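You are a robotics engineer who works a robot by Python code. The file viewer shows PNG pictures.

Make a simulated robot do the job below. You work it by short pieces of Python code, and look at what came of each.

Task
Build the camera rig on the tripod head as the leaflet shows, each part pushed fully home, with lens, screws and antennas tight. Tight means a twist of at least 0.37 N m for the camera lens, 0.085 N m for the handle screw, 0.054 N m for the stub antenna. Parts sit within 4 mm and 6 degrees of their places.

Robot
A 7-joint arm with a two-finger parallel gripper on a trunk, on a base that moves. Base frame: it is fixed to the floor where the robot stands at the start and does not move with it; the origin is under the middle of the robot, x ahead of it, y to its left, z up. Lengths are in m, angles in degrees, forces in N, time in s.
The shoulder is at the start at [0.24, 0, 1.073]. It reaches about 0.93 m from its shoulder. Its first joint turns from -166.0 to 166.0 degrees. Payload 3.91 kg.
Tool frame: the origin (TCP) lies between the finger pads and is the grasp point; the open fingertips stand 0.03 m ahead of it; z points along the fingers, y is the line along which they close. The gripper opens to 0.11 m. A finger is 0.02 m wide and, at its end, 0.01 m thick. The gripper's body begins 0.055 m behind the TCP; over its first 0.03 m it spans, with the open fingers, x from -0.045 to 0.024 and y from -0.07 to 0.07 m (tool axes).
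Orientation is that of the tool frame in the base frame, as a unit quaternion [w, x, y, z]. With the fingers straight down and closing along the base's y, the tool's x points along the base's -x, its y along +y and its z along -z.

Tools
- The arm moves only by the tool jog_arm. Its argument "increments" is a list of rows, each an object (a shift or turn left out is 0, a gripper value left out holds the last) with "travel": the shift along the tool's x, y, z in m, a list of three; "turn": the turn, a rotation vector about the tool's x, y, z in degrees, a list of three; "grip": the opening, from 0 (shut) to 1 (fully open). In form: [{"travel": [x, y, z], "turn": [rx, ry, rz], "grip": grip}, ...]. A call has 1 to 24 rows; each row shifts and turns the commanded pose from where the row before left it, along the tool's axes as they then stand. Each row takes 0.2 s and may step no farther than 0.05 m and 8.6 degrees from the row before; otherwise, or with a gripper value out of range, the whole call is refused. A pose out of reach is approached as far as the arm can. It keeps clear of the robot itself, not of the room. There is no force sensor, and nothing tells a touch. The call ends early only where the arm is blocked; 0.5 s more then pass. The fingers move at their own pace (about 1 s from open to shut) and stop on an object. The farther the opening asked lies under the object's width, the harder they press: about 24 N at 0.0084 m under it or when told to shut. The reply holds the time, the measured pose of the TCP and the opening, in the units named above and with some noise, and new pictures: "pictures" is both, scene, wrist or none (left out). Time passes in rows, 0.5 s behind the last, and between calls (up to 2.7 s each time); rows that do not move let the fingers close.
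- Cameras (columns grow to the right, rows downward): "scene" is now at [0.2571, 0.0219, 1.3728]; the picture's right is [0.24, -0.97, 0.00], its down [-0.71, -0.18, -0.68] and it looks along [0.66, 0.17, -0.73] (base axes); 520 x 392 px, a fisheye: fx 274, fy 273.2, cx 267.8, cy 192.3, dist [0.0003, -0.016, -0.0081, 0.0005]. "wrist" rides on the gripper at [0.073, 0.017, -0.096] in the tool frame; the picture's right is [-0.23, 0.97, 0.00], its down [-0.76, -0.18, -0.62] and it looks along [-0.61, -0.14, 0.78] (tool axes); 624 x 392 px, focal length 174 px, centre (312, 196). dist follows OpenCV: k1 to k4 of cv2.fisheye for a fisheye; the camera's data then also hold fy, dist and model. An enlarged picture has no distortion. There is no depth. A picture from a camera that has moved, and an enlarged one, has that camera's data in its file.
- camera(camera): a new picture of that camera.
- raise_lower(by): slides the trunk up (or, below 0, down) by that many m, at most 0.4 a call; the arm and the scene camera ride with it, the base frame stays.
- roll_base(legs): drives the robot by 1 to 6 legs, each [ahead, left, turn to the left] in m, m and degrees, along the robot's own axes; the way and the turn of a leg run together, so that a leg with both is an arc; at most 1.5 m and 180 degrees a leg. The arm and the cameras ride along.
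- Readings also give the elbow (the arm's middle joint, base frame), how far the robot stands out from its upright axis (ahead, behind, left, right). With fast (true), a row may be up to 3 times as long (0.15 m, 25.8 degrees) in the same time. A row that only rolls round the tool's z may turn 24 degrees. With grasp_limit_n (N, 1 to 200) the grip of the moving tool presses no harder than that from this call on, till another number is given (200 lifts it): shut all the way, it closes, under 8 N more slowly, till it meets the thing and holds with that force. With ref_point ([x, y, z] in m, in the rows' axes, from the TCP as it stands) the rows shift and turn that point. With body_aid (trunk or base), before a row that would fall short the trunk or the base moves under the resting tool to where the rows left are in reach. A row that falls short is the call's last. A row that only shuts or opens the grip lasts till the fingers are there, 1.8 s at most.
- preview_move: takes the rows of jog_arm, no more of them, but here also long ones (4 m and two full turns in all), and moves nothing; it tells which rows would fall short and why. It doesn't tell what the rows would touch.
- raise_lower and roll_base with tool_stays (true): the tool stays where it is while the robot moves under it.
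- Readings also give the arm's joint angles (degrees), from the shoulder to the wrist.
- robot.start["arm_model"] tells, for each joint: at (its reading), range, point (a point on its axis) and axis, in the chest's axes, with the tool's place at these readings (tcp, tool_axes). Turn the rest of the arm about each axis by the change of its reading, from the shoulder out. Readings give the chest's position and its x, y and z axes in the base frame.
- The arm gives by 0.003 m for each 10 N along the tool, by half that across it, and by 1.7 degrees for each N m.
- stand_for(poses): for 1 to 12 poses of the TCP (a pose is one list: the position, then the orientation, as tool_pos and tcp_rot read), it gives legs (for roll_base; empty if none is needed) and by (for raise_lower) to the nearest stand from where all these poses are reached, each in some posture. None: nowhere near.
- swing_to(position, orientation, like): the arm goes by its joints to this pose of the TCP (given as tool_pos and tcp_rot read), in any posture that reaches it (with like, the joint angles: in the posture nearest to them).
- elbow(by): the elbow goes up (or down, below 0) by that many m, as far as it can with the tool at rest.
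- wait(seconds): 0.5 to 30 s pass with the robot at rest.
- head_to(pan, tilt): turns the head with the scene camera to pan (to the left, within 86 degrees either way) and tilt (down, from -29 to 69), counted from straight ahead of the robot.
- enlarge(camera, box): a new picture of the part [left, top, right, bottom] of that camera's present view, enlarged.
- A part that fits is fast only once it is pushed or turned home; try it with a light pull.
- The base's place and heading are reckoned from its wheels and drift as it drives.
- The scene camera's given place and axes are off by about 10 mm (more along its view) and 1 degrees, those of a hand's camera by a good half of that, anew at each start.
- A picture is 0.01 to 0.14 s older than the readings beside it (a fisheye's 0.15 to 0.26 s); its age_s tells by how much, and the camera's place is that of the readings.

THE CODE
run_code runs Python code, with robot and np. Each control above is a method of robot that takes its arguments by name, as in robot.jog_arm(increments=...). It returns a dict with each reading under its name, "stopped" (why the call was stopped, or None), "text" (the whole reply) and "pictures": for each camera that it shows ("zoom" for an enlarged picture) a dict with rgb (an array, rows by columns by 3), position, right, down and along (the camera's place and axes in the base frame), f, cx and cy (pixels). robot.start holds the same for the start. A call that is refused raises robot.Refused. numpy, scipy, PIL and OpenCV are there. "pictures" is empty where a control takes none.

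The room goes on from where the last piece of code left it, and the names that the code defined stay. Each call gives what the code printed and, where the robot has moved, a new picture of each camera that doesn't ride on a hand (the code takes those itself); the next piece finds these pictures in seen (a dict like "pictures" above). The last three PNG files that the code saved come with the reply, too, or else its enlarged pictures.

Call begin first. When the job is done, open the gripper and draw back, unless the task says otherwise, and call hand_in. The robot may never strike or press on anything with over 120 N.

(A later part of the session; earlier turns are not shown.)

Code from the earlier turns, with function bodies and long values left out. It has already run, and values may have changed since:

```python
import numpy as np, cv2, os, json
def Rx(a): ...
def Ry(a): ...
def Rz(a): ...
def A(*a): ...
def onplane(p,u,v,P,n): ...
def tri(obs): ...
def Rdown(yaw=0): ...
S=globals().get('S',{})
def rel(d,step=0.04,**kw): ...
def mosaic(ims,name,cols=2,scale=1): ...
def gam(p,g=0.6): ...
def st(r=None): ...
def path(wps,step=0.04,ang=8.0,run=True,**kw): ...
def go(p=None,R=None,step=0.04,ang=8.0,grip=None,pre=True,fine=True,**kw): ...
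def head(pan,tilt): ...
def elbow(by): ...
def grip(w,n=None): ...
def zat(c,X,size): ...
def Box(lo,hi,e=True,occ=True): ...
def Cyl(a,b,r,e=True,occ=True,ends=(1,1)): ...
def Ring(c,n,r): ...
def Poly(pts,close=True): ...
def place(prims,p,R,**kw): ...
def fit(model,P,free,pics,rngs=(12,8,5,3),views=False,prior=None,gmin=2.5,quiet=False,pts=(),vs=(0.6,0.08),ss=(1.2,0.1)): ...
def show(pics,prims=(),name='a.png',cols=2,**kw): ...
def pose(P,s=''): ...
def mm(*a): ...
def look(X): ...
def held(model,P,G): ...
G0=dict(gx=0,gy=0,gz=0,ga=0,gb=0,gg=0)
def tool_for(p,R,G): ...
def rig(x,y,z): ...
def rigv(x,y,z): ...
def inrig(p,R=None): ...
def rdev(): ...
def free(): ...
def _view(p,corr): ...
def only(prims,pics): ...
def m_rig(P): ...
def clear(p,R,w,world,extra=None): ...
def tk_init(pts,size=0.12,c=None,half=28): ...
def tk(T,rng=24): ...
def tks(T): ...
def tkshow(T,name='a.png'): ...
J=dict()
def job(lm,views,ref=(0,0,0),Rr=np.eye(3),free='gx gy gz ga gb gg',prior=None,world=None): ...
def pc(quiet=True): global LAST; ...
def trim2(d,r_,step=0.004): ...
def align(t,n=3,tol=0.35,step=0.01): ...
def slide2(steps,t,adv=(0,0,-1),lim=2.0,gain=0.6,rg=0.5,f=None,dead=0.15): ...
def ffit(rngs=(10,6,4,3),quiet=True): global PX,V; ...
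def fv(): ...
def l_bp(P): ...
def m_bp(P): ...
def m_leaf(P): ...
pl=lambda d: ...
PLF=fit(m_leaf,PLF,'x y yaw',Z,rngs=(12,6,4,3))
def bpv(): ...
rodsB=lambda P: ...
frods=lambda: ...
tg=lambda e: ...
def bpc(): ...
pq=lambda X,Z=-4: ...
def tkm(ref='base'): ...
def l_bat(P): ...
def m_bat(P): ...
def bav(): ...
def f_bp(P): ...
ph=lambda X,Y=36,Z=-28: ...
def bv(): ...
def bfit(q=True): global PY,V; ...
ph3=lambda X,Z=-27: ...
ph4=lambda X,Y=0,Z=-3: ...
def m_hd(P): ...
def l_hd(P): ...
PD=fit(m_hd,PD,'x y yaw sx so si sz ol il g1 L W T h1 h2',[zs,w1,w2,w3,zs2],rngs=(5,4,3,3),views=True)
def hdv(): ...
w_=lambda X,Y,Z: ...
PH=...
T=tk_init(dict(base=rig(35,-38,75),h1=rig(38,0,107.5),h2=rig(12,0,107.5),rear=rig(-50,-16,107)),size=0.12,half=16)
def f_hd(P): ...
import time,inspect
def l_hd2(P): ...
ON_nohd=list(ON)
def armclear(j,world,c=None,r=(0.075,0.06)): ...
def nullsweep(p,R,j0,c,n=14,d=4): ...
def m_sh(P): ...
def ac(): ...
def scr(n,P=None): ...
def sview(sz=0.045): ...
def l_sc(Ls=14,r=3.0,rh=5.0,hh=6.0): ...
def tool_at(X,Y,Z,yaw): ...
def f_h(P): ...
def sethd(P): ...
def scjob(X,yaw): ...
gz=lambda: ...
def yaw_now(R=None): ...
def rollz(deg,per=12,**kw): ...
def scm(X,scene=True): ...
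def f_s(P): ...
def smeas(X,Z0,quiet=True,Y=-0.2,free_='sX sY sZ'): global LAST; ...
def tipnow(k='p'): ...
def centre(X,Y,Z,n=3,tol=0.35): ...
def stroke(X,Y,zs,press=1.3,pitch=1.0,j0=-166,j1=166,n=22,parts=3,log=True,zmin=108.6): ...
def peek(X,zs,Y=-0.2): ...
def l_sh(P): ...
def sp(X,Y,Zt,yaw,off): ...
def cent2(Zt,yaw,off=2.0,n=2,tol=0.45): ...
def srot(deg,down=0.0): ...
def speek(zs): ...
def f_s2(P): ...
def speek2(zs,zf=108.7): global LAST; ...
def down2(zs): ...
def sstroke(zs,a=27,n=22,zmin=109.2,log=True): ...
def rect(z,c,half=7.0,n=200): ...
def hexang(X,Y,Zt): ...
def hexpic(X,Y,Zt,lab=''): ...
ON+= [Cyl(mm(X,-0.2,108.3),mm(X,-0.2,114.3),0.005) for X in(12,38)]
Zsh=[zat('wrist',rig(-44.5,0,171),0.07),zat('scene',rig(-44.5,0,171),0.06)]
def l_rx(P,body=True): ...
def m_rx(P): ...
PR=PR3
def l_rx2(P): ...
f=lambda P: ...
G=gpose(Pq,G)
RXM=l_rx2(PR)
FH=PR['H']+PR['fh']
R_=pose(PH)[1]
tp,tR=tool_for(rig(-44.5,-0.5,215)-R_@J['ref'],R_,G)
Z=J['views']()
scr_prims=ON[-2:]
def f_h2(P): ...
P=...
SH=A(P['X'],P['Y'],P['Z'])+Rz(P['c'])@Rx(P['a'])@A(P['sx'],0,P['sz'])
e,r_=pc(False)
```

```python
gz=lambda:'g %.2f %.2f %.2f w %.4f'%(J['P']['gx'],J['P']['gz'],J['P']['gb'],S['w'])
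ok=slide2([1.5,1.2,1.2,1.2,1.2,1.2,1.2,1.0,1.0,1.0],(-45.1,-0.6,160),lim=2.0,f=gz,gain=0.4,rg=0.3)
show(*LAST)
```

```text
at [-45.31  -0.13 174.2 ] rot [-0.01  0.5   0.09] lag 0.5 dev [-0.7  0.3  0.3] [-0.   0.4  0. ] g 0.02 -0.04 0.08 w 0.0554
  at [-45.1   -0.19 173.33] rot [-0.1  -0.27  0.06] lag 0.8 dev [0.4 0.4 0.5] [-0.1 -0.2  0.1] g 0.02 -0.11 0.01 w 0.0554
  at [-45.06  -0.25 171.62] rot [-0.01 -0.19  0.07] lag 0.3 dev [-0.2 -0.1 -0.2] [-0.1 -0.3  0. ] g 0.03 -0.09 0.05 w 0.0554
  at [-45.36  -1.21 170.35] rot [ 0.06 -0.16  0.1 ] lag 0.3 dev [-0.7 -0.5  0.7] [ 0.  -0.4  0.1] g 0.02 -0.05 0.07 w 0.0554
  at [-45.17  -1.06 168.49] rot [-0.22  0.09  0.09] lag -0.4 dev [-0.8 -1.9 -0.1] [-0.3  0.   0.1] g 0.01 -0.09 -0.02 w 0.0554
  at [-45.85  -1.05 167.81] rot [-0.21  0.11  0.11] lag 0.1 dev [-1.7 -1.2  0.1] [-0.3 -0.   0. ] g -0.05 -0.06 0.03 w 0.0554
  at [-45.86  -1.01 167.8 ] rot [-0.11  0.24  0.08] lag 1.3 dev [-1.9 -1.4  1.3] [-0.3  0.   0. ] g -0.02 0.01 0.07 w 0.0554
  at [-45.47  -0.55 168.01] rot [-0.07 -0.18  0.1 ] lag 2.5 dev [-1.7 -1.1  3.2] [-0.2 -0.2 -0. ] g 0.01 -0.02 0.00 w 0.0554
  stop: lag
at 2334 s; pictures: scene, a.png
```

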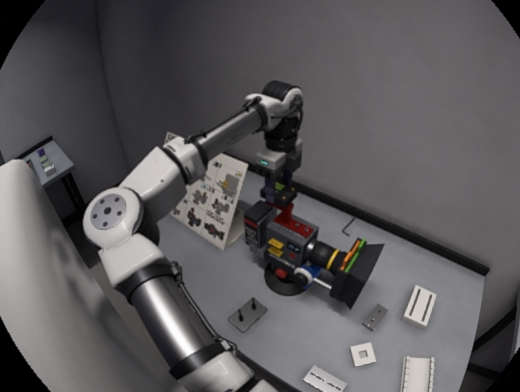

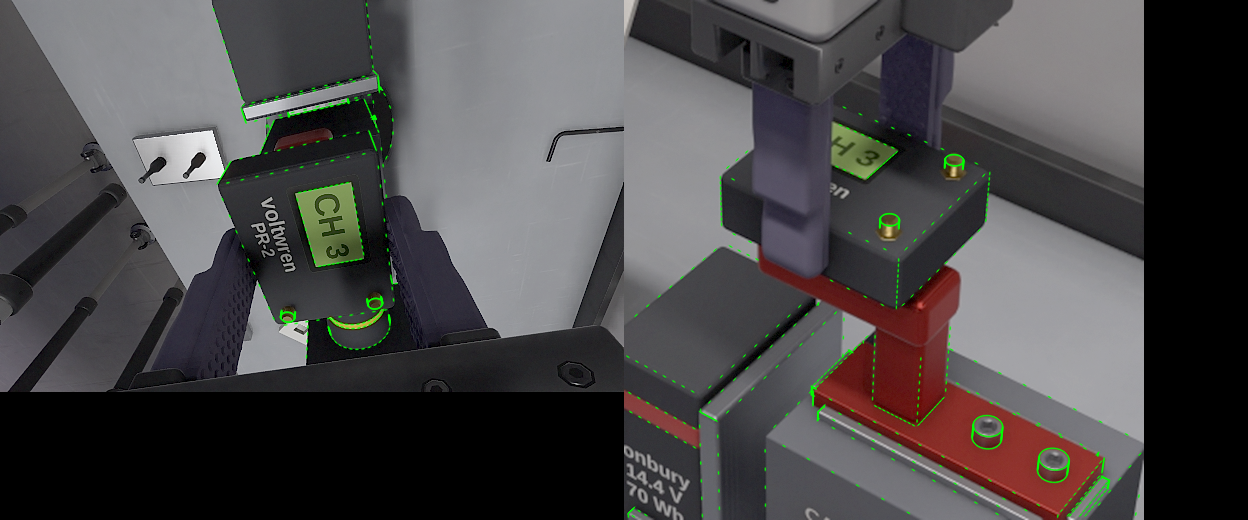

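```python
rel(rigv(-1.2,-0.8,0),step=0.002)
T=tk_init(dict(rx=rig(-19,-19,205),hd=rig(-9,-12,165),base=rig(38,0,114)),0.13,22)
print(rdev()[0].round(1),tks(T))
for k in range(6):
    rel(rigv(0,0,-1.0),step=0.002);e,r_=pc();dv=rdev()[0];print(e,r_,'dev',dv.round(1),tks(T),gz())
    if dv[2]>8.5: break
tkshow(T)
```

```text
Traceback (most recent call last):
  File "code304", line 2, in <module>
    T=tk_init(dict(rx=rig(-19,-19,205),hd=rig(-9,-12,165),base=rig(38,0,114)),0.13,22)
Refused: -172 is not a number from 0 to 392
at 2335 s; pictures: scene
```

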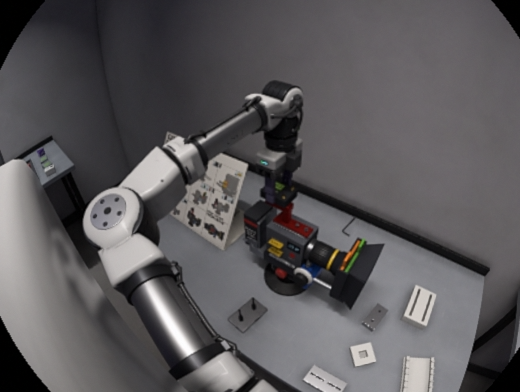

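```python
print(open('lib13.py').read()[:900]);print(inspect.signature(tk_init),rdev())
```

```text
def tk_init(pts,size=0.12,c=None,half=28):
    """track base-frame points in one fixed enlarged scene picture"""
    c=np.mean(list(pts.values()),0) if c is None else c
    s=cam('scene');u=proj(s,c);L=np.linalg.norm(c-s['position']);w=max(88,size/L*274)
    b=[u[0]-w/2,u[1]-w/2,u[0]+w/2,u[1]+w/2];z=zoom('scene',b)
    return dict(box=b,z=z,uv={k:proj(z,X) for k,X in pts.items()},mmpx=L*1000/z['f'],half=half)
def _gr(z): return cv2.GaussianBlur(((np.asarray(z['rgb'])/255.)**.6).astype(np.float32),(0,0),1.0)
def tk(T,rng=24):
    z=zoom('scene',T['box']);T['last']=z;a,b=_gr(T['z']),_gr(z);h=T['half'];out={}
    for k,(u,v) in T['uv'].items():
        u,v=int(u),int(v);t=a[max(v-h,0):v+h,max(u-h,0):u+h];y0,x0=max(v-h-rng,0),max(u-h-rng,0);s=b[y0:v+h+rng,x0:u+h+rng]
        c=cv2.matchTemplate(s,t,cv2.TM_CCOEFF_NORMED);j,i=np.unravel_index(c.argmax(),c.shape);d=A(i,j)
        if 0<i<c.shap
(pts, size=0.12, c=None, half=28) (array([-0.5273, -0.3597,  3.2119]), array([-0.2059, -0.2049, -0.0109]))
at 2335 s; pictures: none, as the robot has not moved
```

```python
T=tk_init(dict(rx=rig(-19,-19,201),hd=rig(-9,-12,165),base=rig(38,0,114)),0.16,half=22)
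print(rdev()[0].round(1),tks(T))
for k in range(6):
    rel(rigv(0,0,-1.0),step=0.002);e,r_=pc();dv=rdev()[0];print(e,r_,'dev',dv.round(1),tks(T),gz())
    if dv[2]>8.0: break
tkshow(T)
```

```text
[-0.5 -0.4  3.2] rx(-0.00,0.00) hd(0.01,-0.00) base(0.00,-0.00)
[-45.44  -0.54 168.13] [-0.   -0.16  0.1 ] dev [-0.5 -0.4  4.2] rx(0.05,0.03) hd(0.06,0.09) base(0.03,0.04) g -0.02 0.00 -0.03 w 0.0554
[-45.41  -0.56 168.07] [-0.07 -0.18  0.11] dev [-0.5 -0.4  5.2] rx(0.07,0.04) hd(0.09,0.08) base(0.04,0.04) g 0.02 -0.02 -0.01 w 0.0554
[-45.43  -0.5  168.15] [ 0.02 -0.1   0.08] dev [-0.5 -0.4  6.2] rx(0.44,0.11) hd(0.43,0.14) base(0.33,0.14) g -0.01 0.01 -0.01 w 0.0554
[-45.36  -0.56 168.15] [ 0.03 -0.12  0.05] dev [-0.5 -0.4  7.2] rx(0.29,0.11) hd(0.26,0.11) base(0.20,0.08) g 0.00 -0.01 -0.02 w 0.0554
[-45.39  -0.52 168.13] [-0.   -0.14  0.07] dev [-0.5 -0.4  8.2] rx(0.29,0.12) hd(0.26,0.12) base(0.18,0.08) g 0.00 0.02 -0.03 w 0.0554
at 2338 s; pictures: scene, a.png
```

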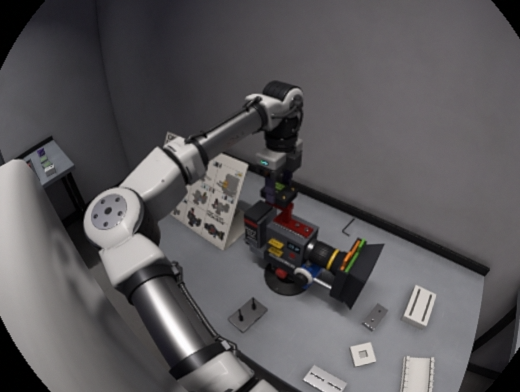

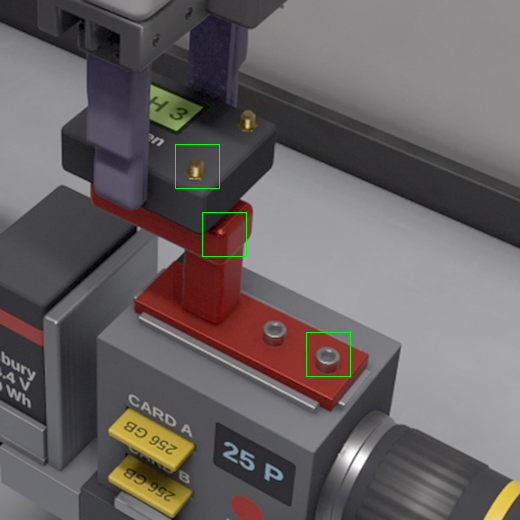

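```python
q,_,_=_view(Zsh[0],Zsh[0]['corr'])
def onY(q,u,v,Y):
    return inrig(onplane(q,u,v,rig(0,Y,0),pose(PH)[1][:,1]))
for nm,(u,v) in dict(top=(520,357),bottom=(520,335)).items(): print(nm,onY(q,u/1.5,v/1.5,-0.7+9.7))
rel(rigv(0,0,8.0),step=0.003);print(rdev()[0].round(1),tks(T))
for k in range(4):
    rel(rigv(0,0,0.7),step=0.002);dv=rdev()[0];t=tk(T);print('dev',dv.round(1),t)
    if t['rx'][1]-t['hd'][1]<-0.6: break
```

```text
top [-50.52   9.   171.88]
bottom [-51.24   9.   166.71]
[-0.5 -0.3  0.3] rx(0.15,-0.26) hd(0.16,-0.23) base(0.19,-0.15)
dev [-0.5 -0.3 -0.5] {'rx': array([-0.17, -0.28]), 'hd': array([-0.1 , -0.11]), 'base': array([-0.07, -0.04])}
dev [-0.6 -0.3 -1.2] {'rx': array([-0.08, -0.25]), 'hd': array([-0.02, -0.06]), 'base': array([ 0.  , -0.01])}
dev [-0.5 -0.3 -1.9] {'rx': array([-0.11, -0.2 ]), 'hd': array([-0.04, -0.13]), 'base': array([ 0.01, -0.06])}
dev [-0.5 -0.3 -2.5] {'rx': array([ 0.09, -0.14]), 'hd': array([ 0.13, -0.05]), 'base': array([0.17, 0.01])}
at 2342 s; pictures: scene, 6583_zoom.png, 6585_zoom.png, 6587_zoom.png
```

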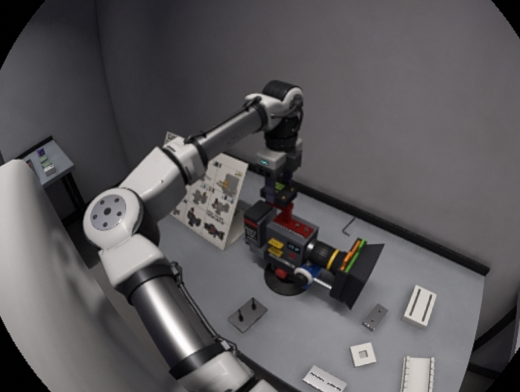

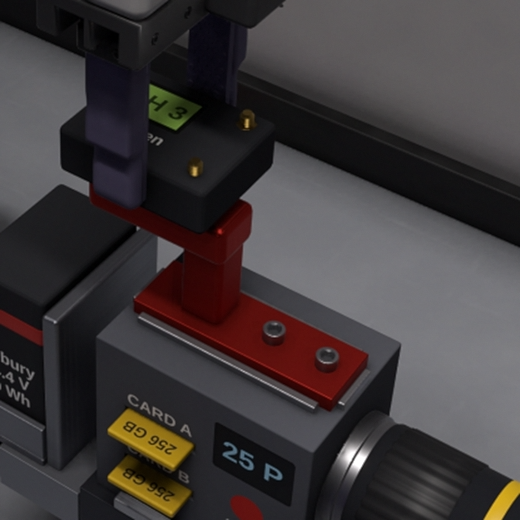

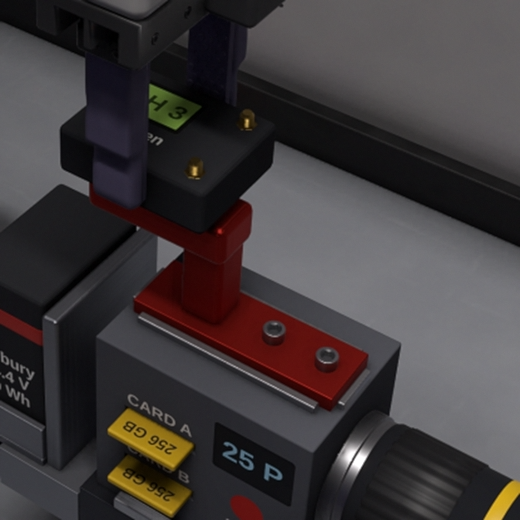

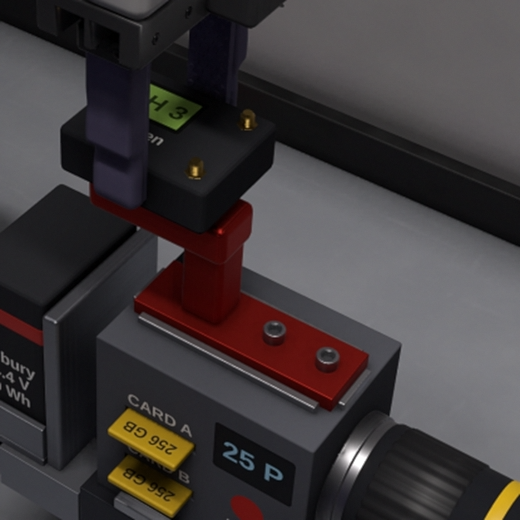

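```python
rel(rigv(0,0,0.9),step=0.002);print(rdev()[0].round(1),tks(T))
print('kinematic foot bottom',inrig(S['mp']+S['mR']@(G[0]+G[1]@J['ref'])))
rel(rigv(0,0,-8.5),step=0.003);print(rdev()[0].round(1),tks(T));print(pc())
rel(rigv(-0.4,-0.3,4.8),step=0.003);print(rdev()[0].round(1),tks(T))
grip(0.075);print(tks(T));free()
rel(A(0,0,0.05),step=0.015);st()
Zq=[zat('wrist',rig(-45,0,190),0.15),zat('scene',rig(-35,0,175),0.13)]
def f_rx(P):
    hp,hR=pose(P);return m_rig(P)+place(l_rx2(dict(PR,**{k:P[k] for k in('sx','sy','sh','sr')})),hp+hR@mm(P['X'],P['Y'],P['Z']),hR@Rz(P['c'])@Ry(P['b'])@Rx(P['a']))
PQ=dict(PH,X=-45.3,Y=-0.5,Z=198,a=0,b=0,c=0,**{k:PR[k] for k in('sx','sy','sh','sr')})
PQ=fit(f_rx,PQ,'X Y Z a b c',Zq,rngs=(8,5,3,2),views=True,vs=(1.2,.1),gmin=1.5)
show(Zq,f_rx(PQ))
```

```text
[-0.6 -0.3 -3.4] rx(-0.16,-0.17) hd(-0.08,-0.10) base(-0.03,-0.02)
kinematic foot bottom [-45.28  -0.84 167.94]
[-0.5 -0.3  5. ] rx(0.32,0.27) hd(0.30,0.27) base(0.26,0.28)
(array([-45.4 ,  -0.53, 168.09]), array([-0.09, -0.13,  0.04]))
[-0.1 -0.   0.2] rx(0.18,0.12) hd(0.16,0.20) base(0.15,0.20)
rx(0.12,0.11) hd(0.13,0.29) base(0.14,0.30)
t 2347.7 p [0.8131 0.3747 1.1321] z [-0.006  0.009 -1.   ] y [ 0.998  0.057 -0.005] w 0.0755 j [ -85  105   77   86 -104 -104   83] elb [0.46 0.36 1.24] 
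fit n 1533 med 0.38 inl 0.92 | X=-45.68(0.18) Y=-0.33(0.23) Z=198.20(0.28) a=0.78(0.48) b=-0.01(0.37) c=0.26(0.19)
   ('s', 68, 1590) [-0.41 -0.84  0.9  -0.01 -0.02  0.02]
   ('v', 1590) [ 0.25  0.47  0.5  -0.04  0.04  0.07]
at 2348 s; pictures: scene, a.png
```

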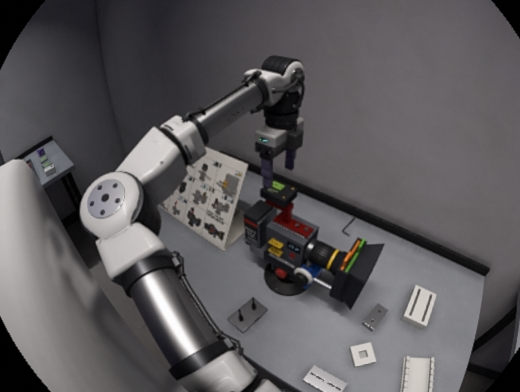

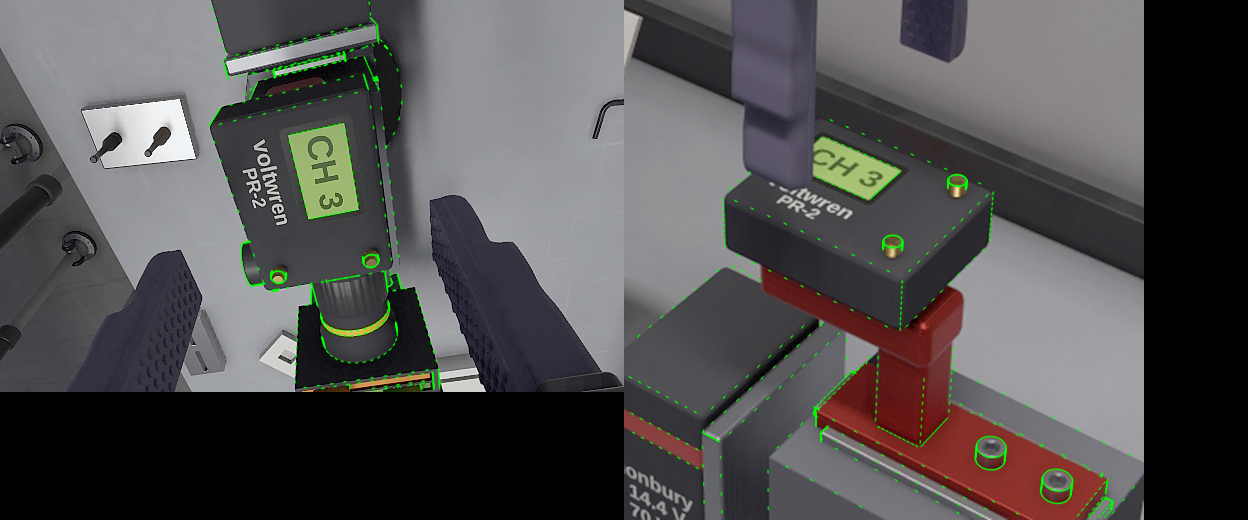

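```python
grip(0.03)
go(rig(-15,-5,262),Rdown(-10));st();print(ac())
Zq2=[zat('wrist',rig(-22,0,200),0.08),zat('scene',rig(-20,0,202),0.06)]
go(rig(-15,0,262),Rdown(93))
Zq2+=[zat('wrist',rig(-22,0,200),0.08)]
mosaic([gam(z) for z in Zq2],'b.png',3,1.2)
path([(A(0.70,0.335,1.14),Rdown(30)),(A(0.635,0.335,1.10),Rdown(0))]);go(A(0.635,0.335,0.91));st();print(ac())
look(A(0.63,0.335,0.80))
c=A(0.63,0.335,0.79)
Za=[zat('wrist',c,0.13),zat('scene',c,0.12)]
mosaic([gam(z) for z in Za],'a.png',2,1.5)
```

```text
t 2352.6 p [0.8098 0.3444 1.1315] z [ 0.     0.001 -1.   ] y [0.176 0.984 0.001] w 0.0297 j [ -87  110   81   92 -111  -98    3] elb [0.45 0.35 1.27] 
{'upper': 323, 'fore': 232}
t 2361.5 p [0.6343 0.3351 0.9099] z [ 0.005 -0.005 -1.   ] y [ 0.004  1.    -0.005] w 0.0297 j [-116   89   94  126  -87  -87   -8] elb [0.27 0.36 1.14] 
{'upper': 329, 'fore': 126}
at 2363 s; pictures: scene, a.png
```

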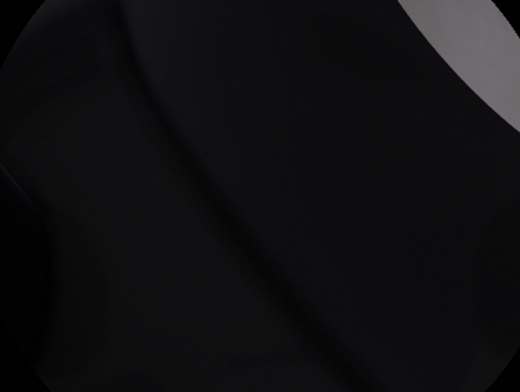

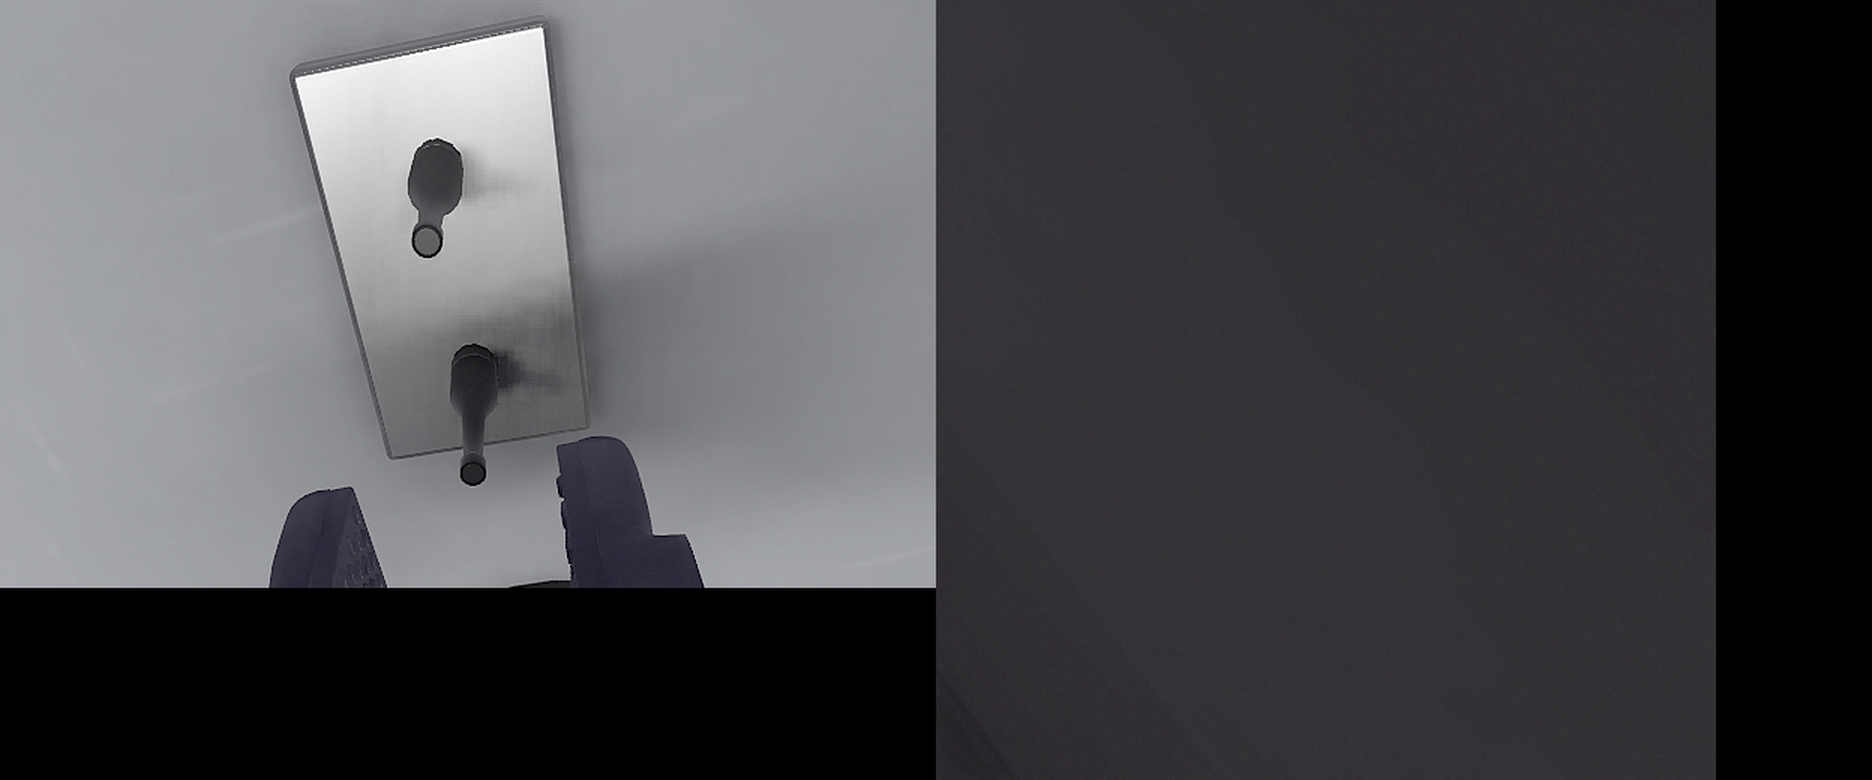

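```python
head(35,38)
Za=[zat('wrist',c,0.13),zat('scene',c,0.12)]
mosaic([gam(z) for z in Za],'a.png',2,1.5)
mosaic([gam(z) for z in Zq2],'b.png',3,1.0)
```

```text
at 2365 s; pictures: scene, a.png, b.png
```

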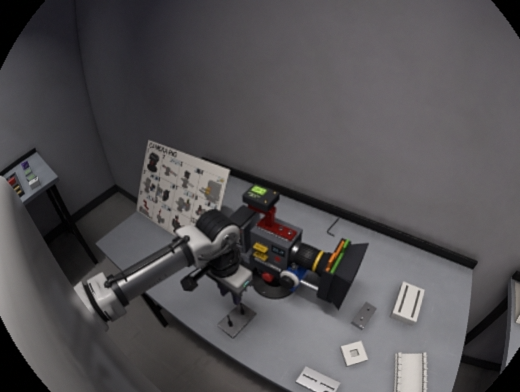

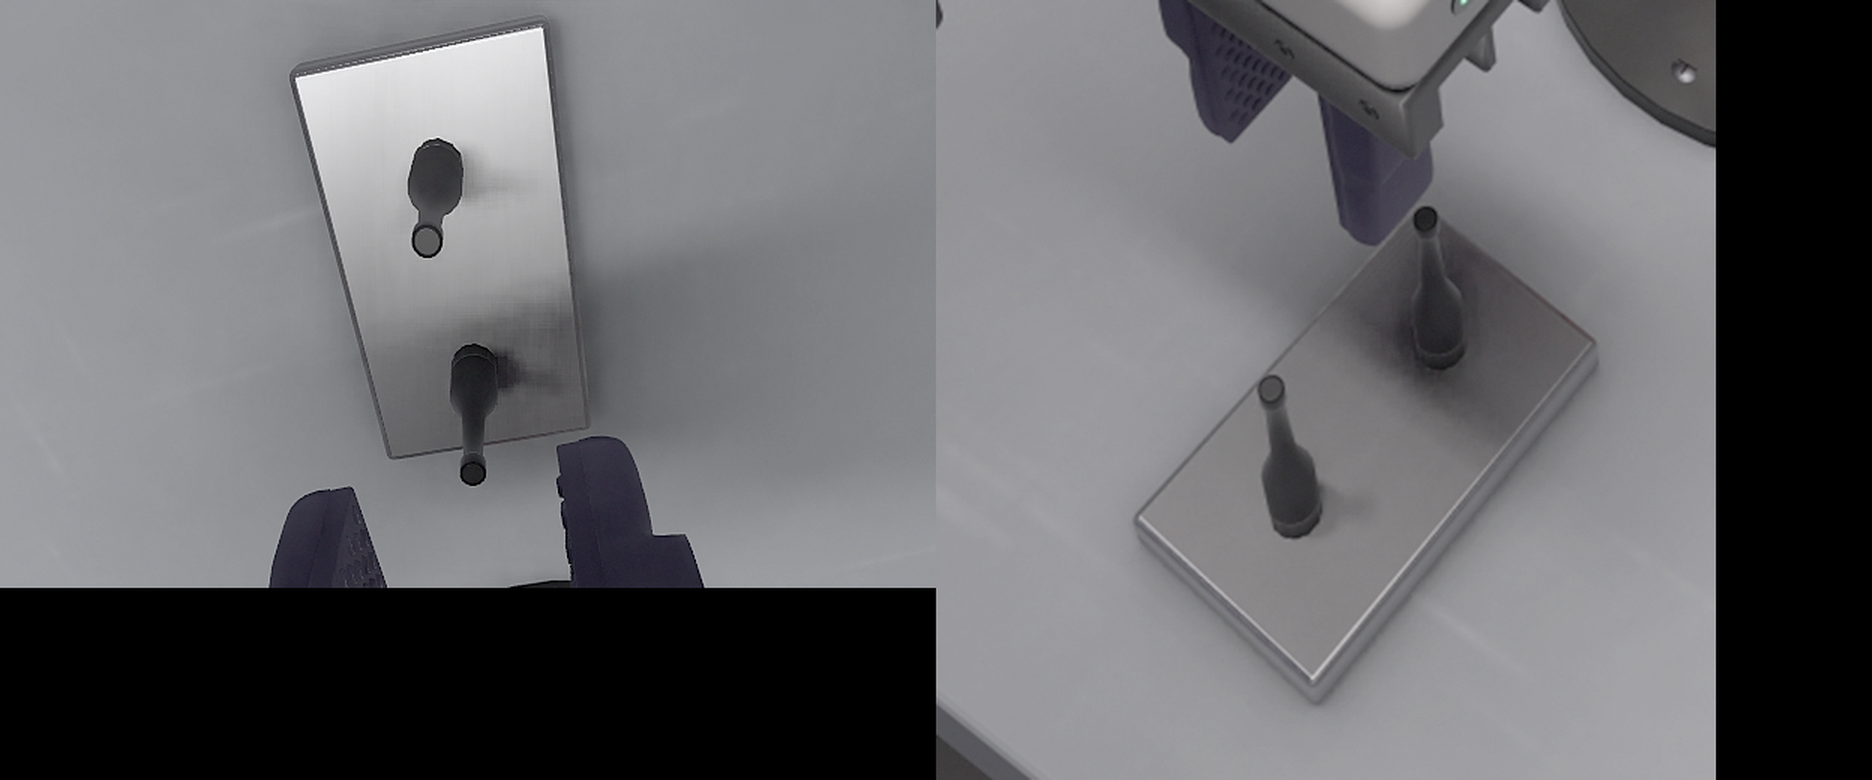

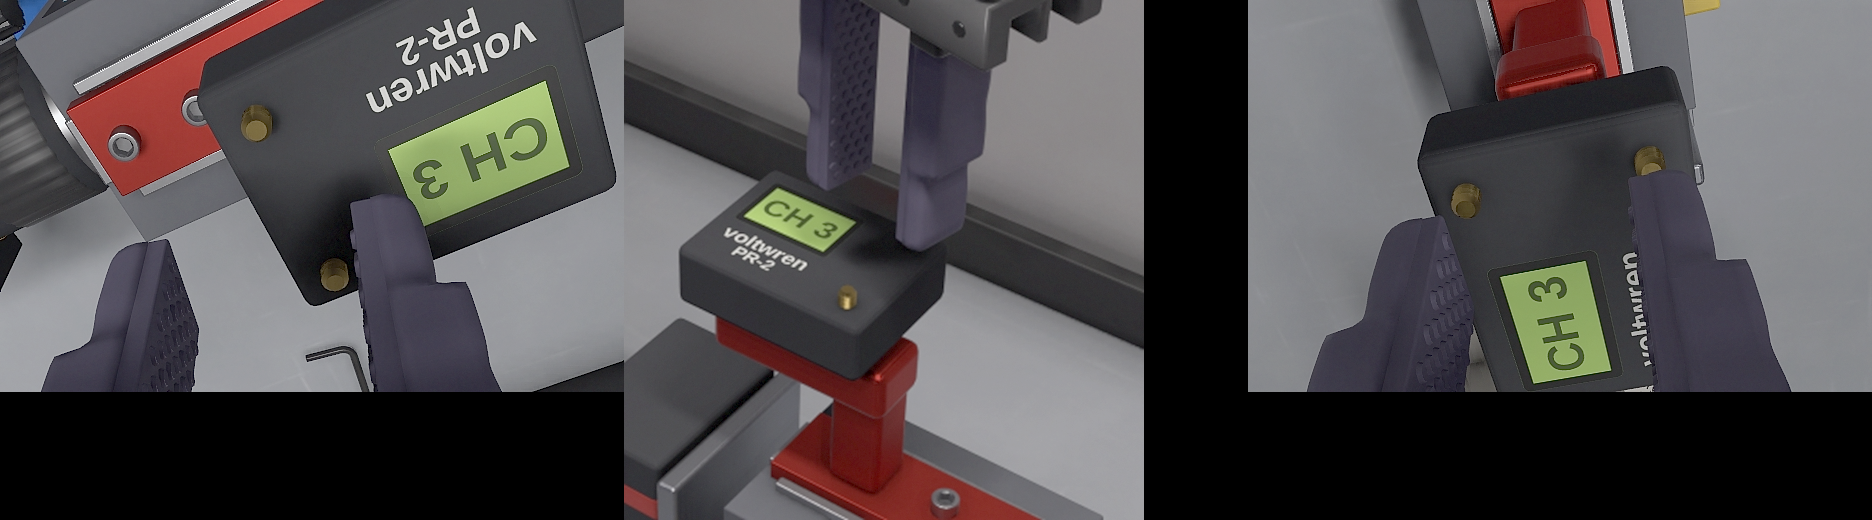

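```python
w,s=Za
pp={'n':((427,241),(1271-936,388)),'f':((473,472),(1425-936,218)),'c1':((296,77),(1312-936,680)),'c2':((542,28),(1141-936,519)),'c4':((391,456),(1592-936,342))}
T_={k:tri([(w,a[0]/1.5,a[1]/1.5),(s,b[0]/1.5,b[1]/1.5)]) for k,(a,b) in pp.items()}
for k,v in T_.items(): print(k,v)
p_,R_=A(0.625,0.40,0.86),Rdown(-80);print(clear(p_,R_,0.03,dict(rig=m_rig(PH),leaf=m_leaf(PLF))))
go(A(0.625,0.39,0.90),R_);go(p_,R_);st();print(ac())
Zb=[zat('wrist',c,0.13),zat('scene',c,0.12)]
mosaic([gam(z) for z in Zb],'a.png',2,1.5)
```

```text
n (array([0.6084, 0.3323, 0.8209]), [0.13, 0.13])
f (array([0.6581, 0.3301, 0.8207]), [0.24, 0.24])
c1 (array([0.5839, 0.3053, 0.7599]), [0.06, 0.06])
c2 (array([0.5867, 0.3614, 0.7592]), [0.06, 0.06])
c4 (array([0.68  , 0.3006, 0.7612]), [0.34, 0.34])
{}
t 2370.0 p [0.625  0.4004 0.8599] z [ 0.002  0.002 -1.   ] y [0.985 0.173 0.002] w 0.0297 j [-117   91  100  116  -86  -80   82] elb [0.27 0.35 1.13] 
{'upper': 322, 'fore': 117}
at 2370 s; pictures: scene, a.png
```

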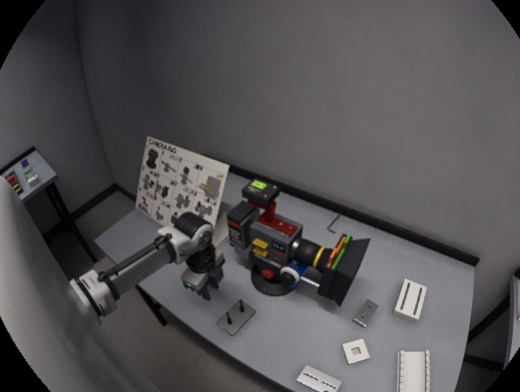

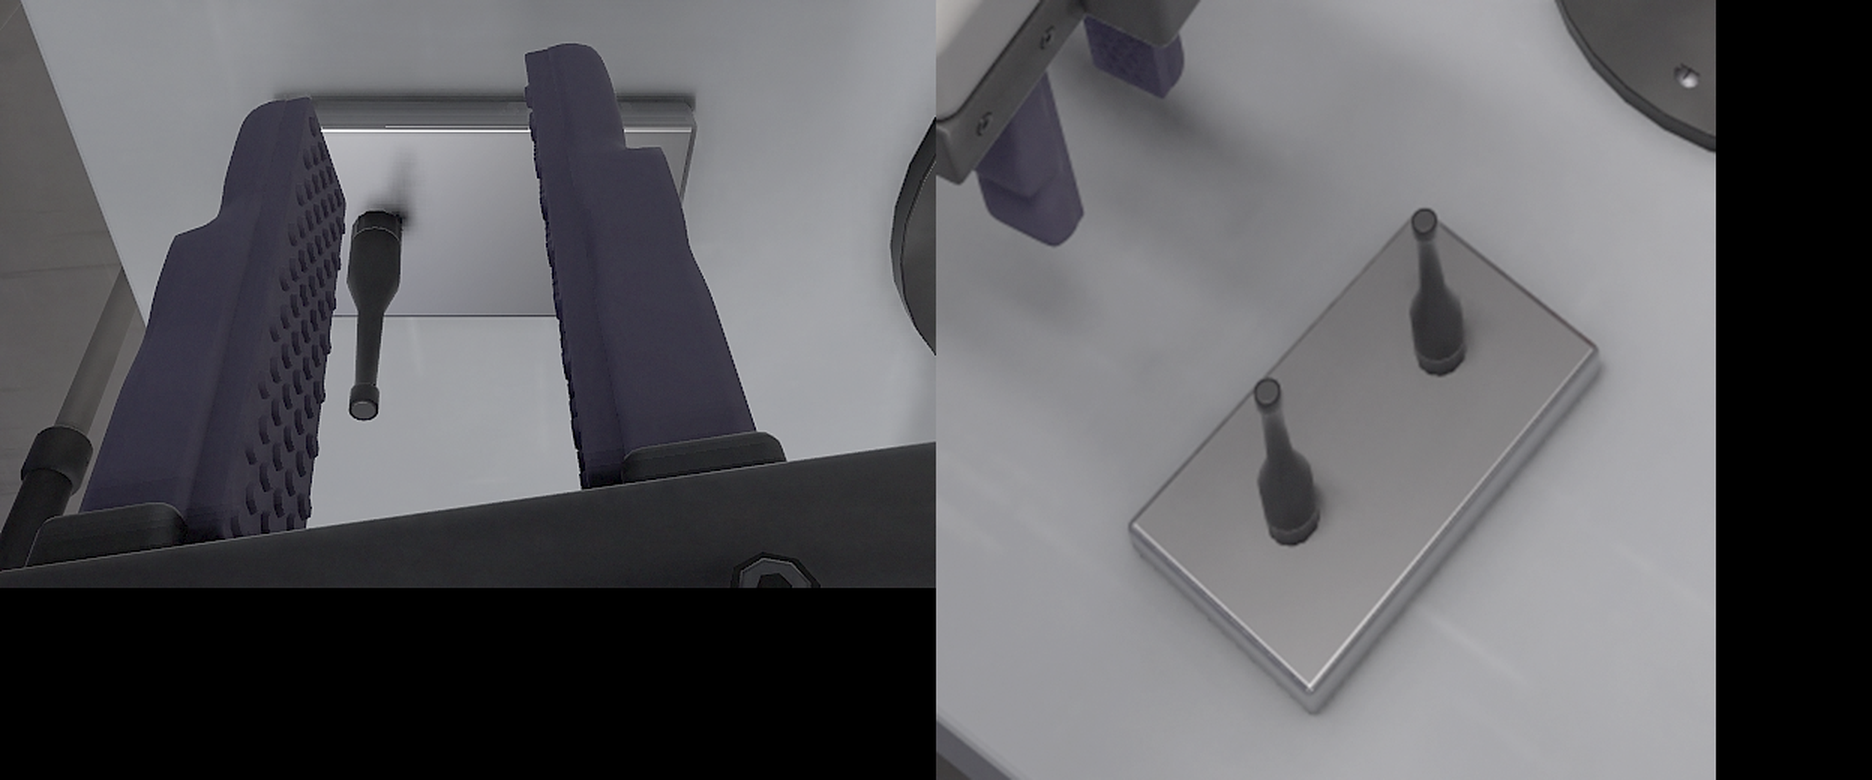

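```python
def l_an(P):
    return [Cyl(mm(0,0,0),mm(0,0,P['hn']),P['rn']/1000,ends=(1,1)),Cyl(mm(0,0,P['hn']),mm(0,0,P['hb']),P['rb']/1000,ends=(0,0)),Cyl(mm(0,0,P['hb']),mm(0,0,P['hb']+3),4.5/1000,e=False),Cyl(mm(0,0,P['hb']),mm(0,0,P['H']-4),2.4/1000,e=False),Cyl(mm(0,0,P['H']-4),mm(0,0,P['H']),P['rc']/1000,ends=(0,1))]
WH='nf'
def m_an(P):
    m=[]
    for n in WH: m+=place(l_an(P),mm(P['x'+n],P['y'+n],P['zb']),np.eye(3))
    return m+place([Box(mm(-P['L']/2,-P['W']/2,0),mm(P['L']/2,P['W']/2,P['zb']-749.5))],mm(P['x'],P['y'],749.5),Rz(P['yaw']))
PA=dict(xn=608.4,yn=332.3,xf=658.1,yf=330.1,zb=760,H=61,hn=7,hb=22,rn=6,rb=6,rc=3,x=633.3,y=331.2,yaw=-2.7,L=98,W=58)
PA=fit(m_an,PA,list(PA),Za+Zb,rngs=(10,6,4,3,2),views=True,gmin=1.5,prior=dict(hb=.5))
show(Za+Zb,m_an(PA))
```

```text
fit n 1580 med 0.21 inl 0.97 | xn=608.23(0.42) yn=332.21(0.45) xf=657.92(0.45) yf=329.91(0.45) zb=761.73(0.54) H=59.53(0.32) hn=-0.00(0.00) hb=22.00(0.50) rn=6.03(0.15) rb=6.02(0.06) rc=2.88(0.04) x=632.78(0.44) y=331.30(0.46) yaw=-2.82(0.22) L=98.77(0.27) W=57.45(0.27)
   ('s', 70, 1597) [ 0.05 -0.12  0.05  0.02  0.03 -0.  ]
   ('s', 70, 1601) [ 0.15 -0.15 -0.27  0.03  0.04 -0.01]
   ('v', 1597) [-0.15 -0.12  0.15 -0.    0.02  0.  ]
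   ('v', 1601) [ 0.1   0.19 -0.21  0.01 -0.01  0.  ]
at 2370 s; pictures: a.png
```

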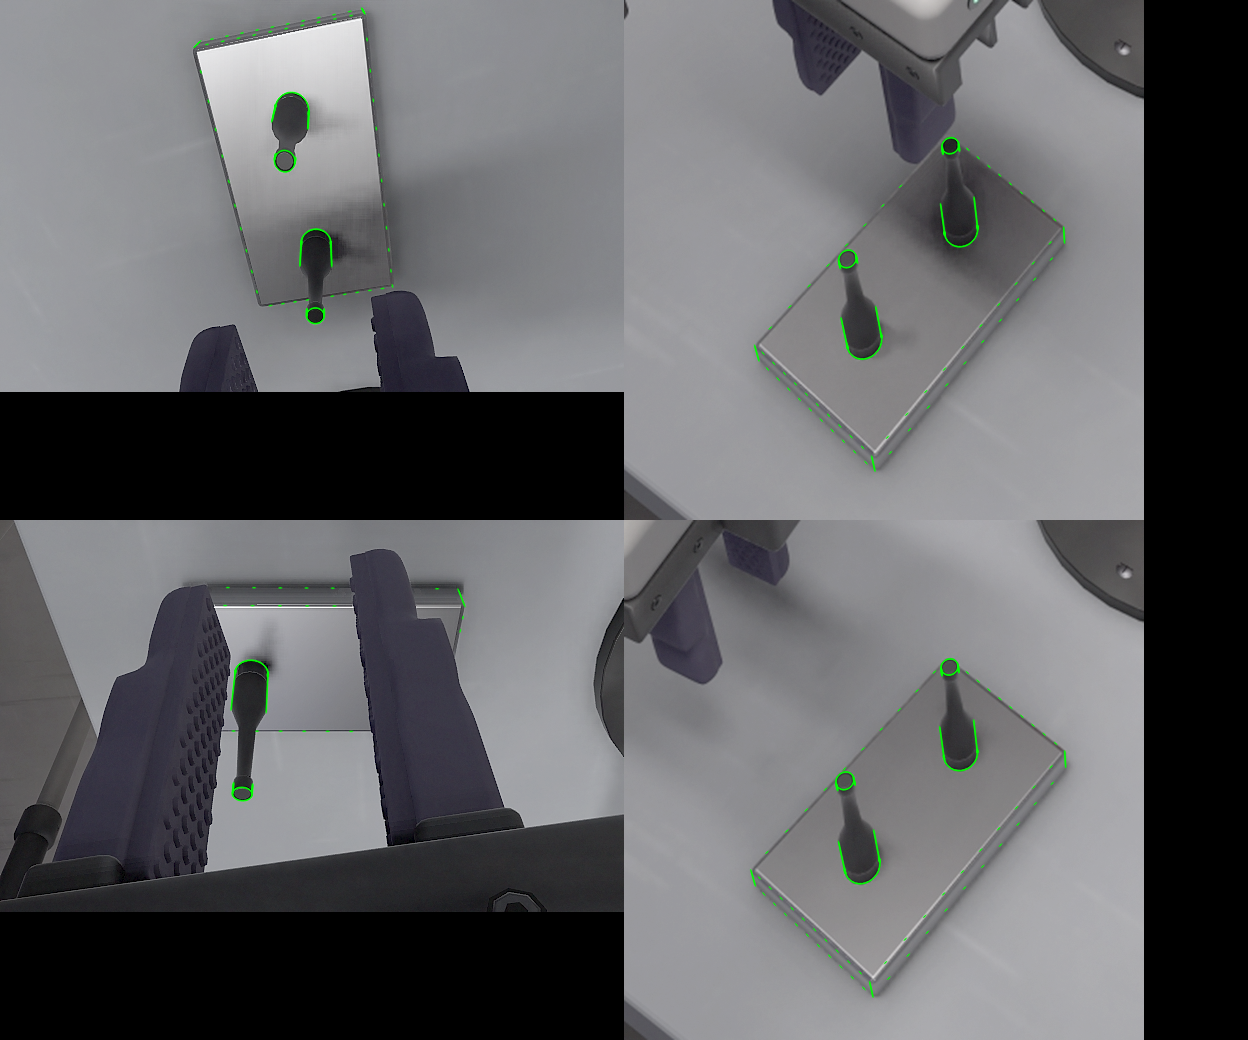

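```python
PA['hn']=6.5;PA['hb']=23
ca=mm(PA['xn'],PA['yn'],PA['zb'])
go(A(0.62,0.39,0.90));go(ca+A(0,0,0.125),Rdown(0));grip(0.03,15);st()
go(ca+A(0,0,0.03+0.035),Rdown(0),step=0.02)
Zc=[zat('wrist',ca+A(0.01,0,0.02),0.10),zat('scene',ca+A(0.01,0,0.02),0.10)]
PA2=fit(m_an,PA,'xn yn xf yf x y yaw zb',Zc,rngs=(8,4,3,2),views=True,gmin=1.5,prior=dict(zb=.4));show(Zc,m_an(PA2));st();print(ac())
```

```text
t 2376.0 p [0.608  0.3319 0.8869] z [ 0.001 -0.001 -1.   ] y [ 0.002  1.    -0.001] w 0.0297 j [-117  105  106  129  -92  -68   -8] elb [0.27 0.34 1.22] 
fit n 469 med 0.36 inl 0.91 | xn=608.15(0.62) yn=331.57(0.58) xf=658.54(0.72) yf=329.14(0.59) x=633.01(0.61) y=330.90(0.61) yaw=-2.88(0.28) zb=761.55(0.32)
   ('s', 70, 1607) [-0.03 -0.12 -0.23 -0.02  0.01  0.  ]
   ('v', 1607) [ 0.01  0.03  0.39 -0.    0.   -0.  ]
t 2378.0 p [0.6084 0.3324 0.8269] z [ 0.002  0.001 -1.   ] y [0.002 1.    0.001] w 0.0297 j [-115  100  114  126  -84  -65  -10] elb [0.28 0.35 1.19] 
{'upper': 325, 'fore': 122}
at 2378 s; pictures: scene, a.png
```

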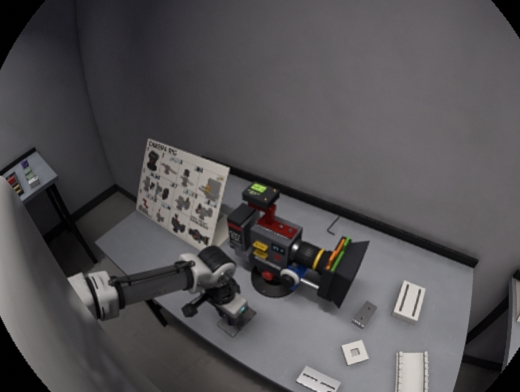

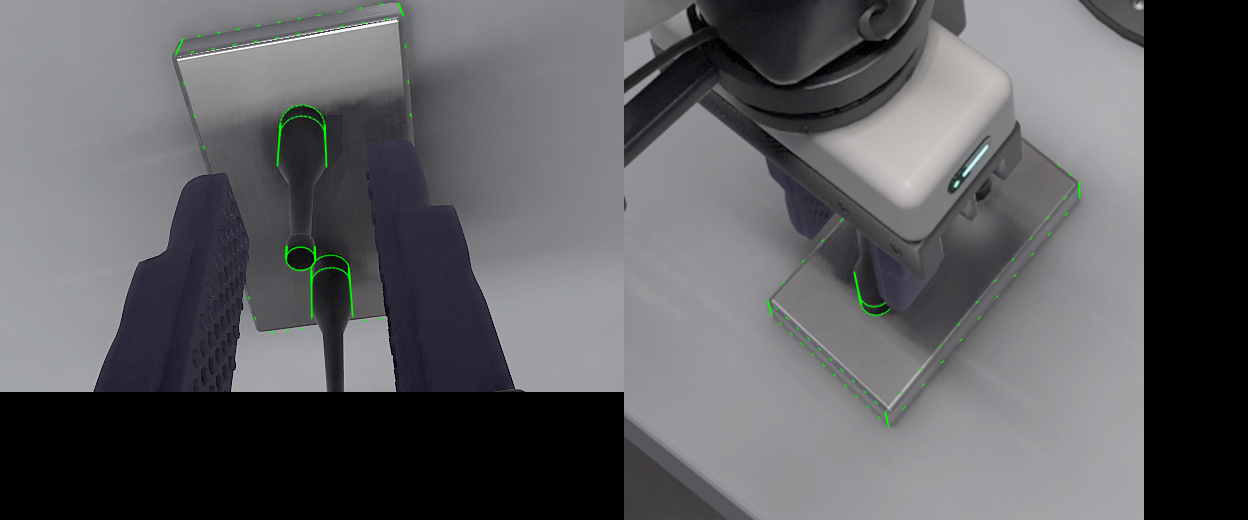

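```python
ca=mm((PA['xn']+PA2['xn'])/2,(PA['yn']+PA2['yn'])/2,761.6)
go(ca+A(0,0,0.037),Rdown(0),step=0.01,fine=True);print((S['mp']-ca)*1000)
grip(0.018);S['contact']=True;print(grip(0.0,14),(S['mp']-ca)*1000,S['dev'].round(2))
G=(S['mR'].T@(ca-S['mp']),Rx(180));G[0][1]=0;print(G[0])
ims=[gam(zat('wrist',ca+A(0,0,0.02),0.08))]
for d in(2,3,5,10):
    rel(A(0,0,d/1000),step=0.004);print(d,S['w'],S['dev'].round(2))
    if S['dev'][2]<-2.8: break
free()
ims+=[gam(zat('wrist',ca+A(0,0,0.02),0.08)),gam(zat('scene',ca+A(0,0,0.01),0.08))]
mosaic(ims,'a.png',3)
```

```text
[ 0.8378 -0.2658 37.4316]
0.0114 [ 1.6734  0.2964 37.3861] [1.06 0.29 0.19]
[0.0015 0.     0.0374]
2 0.0114 [-0.96  0.68 -0.43]
3 0.0114 [-0.77  0.45 -1.5 ]
5 0.0114 [-1.93 -0.77 -0.48]
10 0.0114 [-1.43 -0.21 -0.89]
at 2385 s; pictures: scene, a.png
```

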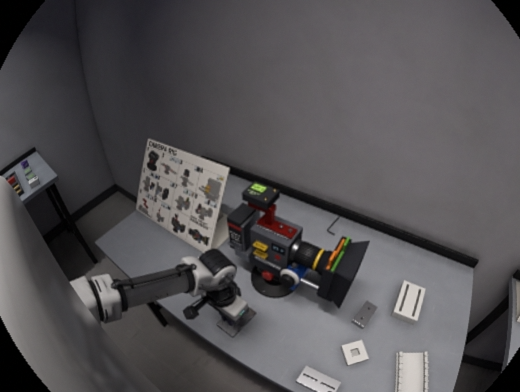

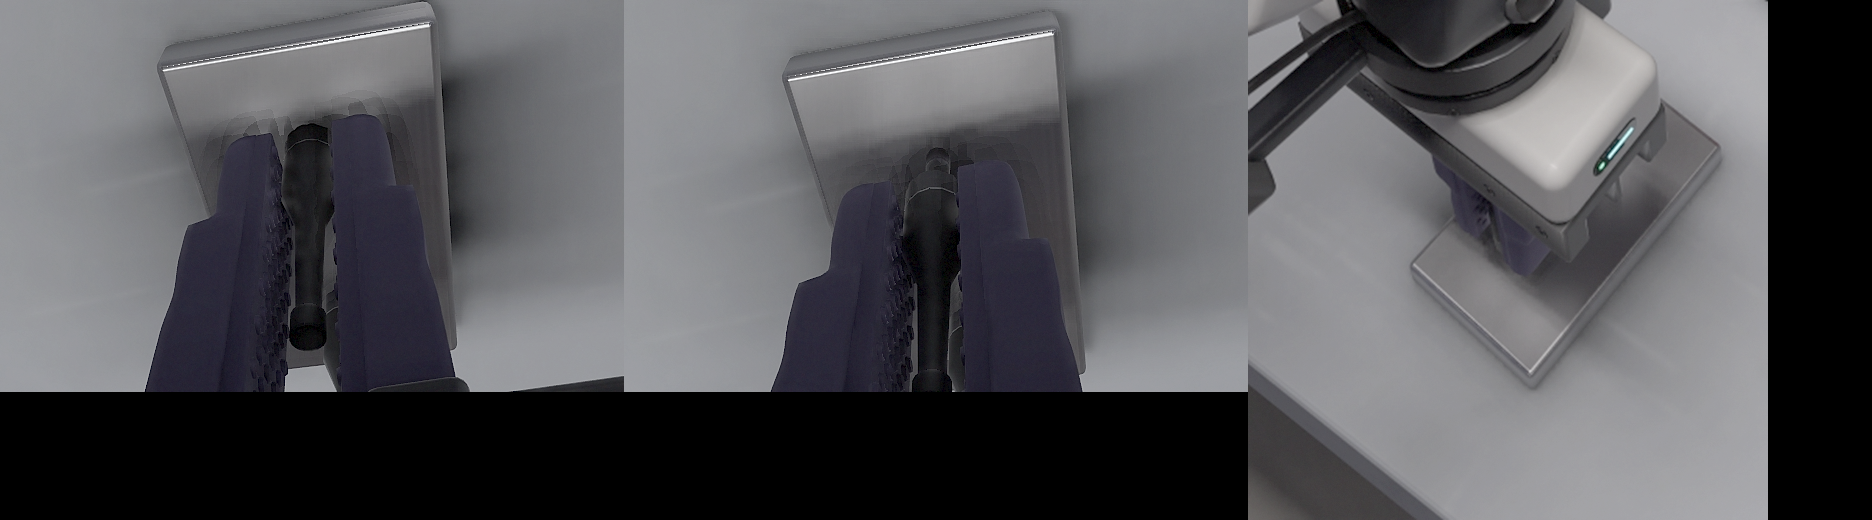

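```python
go(A(0.62,0.33,0.90),Rdown(0),step=0.03);go(A(0.66,0.30,1.16),Rdown(0));go(A(0.72,0.25,1.20),Rdown(38));st();print(ac())
look(S['p']+A(0,0,-0.03))
def aview(): return zat('scene',S['p']+S['R']@A(0,0,0.015),0.07)
Z=[zat('wrist',S['p']+S['R']@A(0,0,0.018),0.06),aview()]
for y in(15,60): go(None,Rdown(y));Z.append(aview())
AN=l_an(PA)
f=lambda P:held(AN,P,G)
Pq=fit(f,dict(G0,gc=22),'gx gy gz ga gb',Z,rngs=(14,10,6,4,3),views=True,prior=dict(gx=1.5,gy=.2,gz=.7,ga=.5,gb=3),ss=(2,0.1),gmin=1.5)
show(Z,f(Pq),cols=2)
def l_rx(P,body=True):
    m=[Box(mm(-P['L']/2,-P['W']/2,-P['H']),mm(P['L']/2,P['W']/2,0),e=body)]
    m+=Poly([mm(P['d0'],P['e0'],.2),mm(P['d1'],P['e0'],.2),mm(P['d1'],P['e1'],.2),mm(P['d0'],P['e1'],.2)])
    for s in(1,-1): m+=[Cyl(mm(P['sx'],s*P['sy'],2),mm(P['sx'],s*P['sy'],P['sh']-1),P['sr']/1000,ends=(0,0)),Ring(mm(P['sx'],s*P['sy'],P['sh']),[0,0,1],P.get('st',2.2)/1000)]
    return m
def f_rx(P):
    hp,hR=pose(P);return m_rig(P)+place(l_rx2(dict(PR,**{k:P[k] for k in('sx','sy','sh','sr','st')})),hp+hR@mm(P['X'],P['Y'],P['Z']),hR@Rz(P['c'])@Ry(P['b'])@Rx(P['a']))
PQ.update(sh=7.5,st=2.2,a=0.3)
PQ=fit(f_rx,PQ,'X Y Z a b c sx sy sh sr st',Zq+Zq2,rngs=(8,5,3,2),views=True,vs=(1.2,.1),gmin=1.5,prior=dict(a=.4,b=.4))
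show(Zq2,f_rx(PQ),name='b.png',cols=3)
```

```text
t 2392.1 p [0.7198 0.2502 1.2004] z [-0.001  0.002 -1.   ] y [-0.616  0.788  0.002] w 0.0114 j [ -97  111   62  110 -120 -107  -60] elb [0.39 0.35 1.28] 
{'upper': 325, 'fore': 322}
fit n 448 med 0.28 inl 0.91 | gx=-0.63(0.31) gy=-0.14(0.10) gz=-0.41(0.48) ga=-0.07(0.09) gb=-0.48(0.24)
   ('s', 71, 1618) [ 0.12 -1.29 -0.06 -0.02 -0.   -0.02]
   ('s', 71, 1620) [-0.22 -0.55 -0.28 -0.04 -0.01 -0.01]
   ('s', 71, 1622) [ 0.58 -0.8  -0.07 -0.01 -0.01 -0.02]
   ('v', 1618) [-0.01  0.12  0.01  0.   -0.   -0.  ]
   ('v', 1620) [0.02 0.05 0.03 0.02 0.01 0.  ]
   ('v', 1622) [-0.05  0.07  0.01 -0.    0.   -0.  ]
fit n 2851 med 0.35 inl 0.91 | X=-45.50(0.13) Y=-0.55(0.13) Z=198.37(0.20) a=0.19(0.21) b=-0.00(0.25) c=0.11(0.10) sx=26.18(0.10) sy=19.00(0.05) sh=6.12(0.22) sr=2.95(0.04) st=1.95(0.05)
   ('s', 68, 1590) [-0.27 -0.89  0.85 -0.   -0.01  0.01]
   ('s', 68, 1592) [-0.17 -0.47  0.42 -0.01 -0.02  0.01]
   ('v', 1590) [-0.04  0.2   0.32 -0.03 -0.01  0.08]
   ('v', 1592) [-0.51  0.61  0.47  0.02  0.04 -0.03]
   ('v', 1594) [-0.21  0.6   0.29 -0.01 -0.01 -0.  ]
at 2398 s; pictures: scene, a.png, b.png
```

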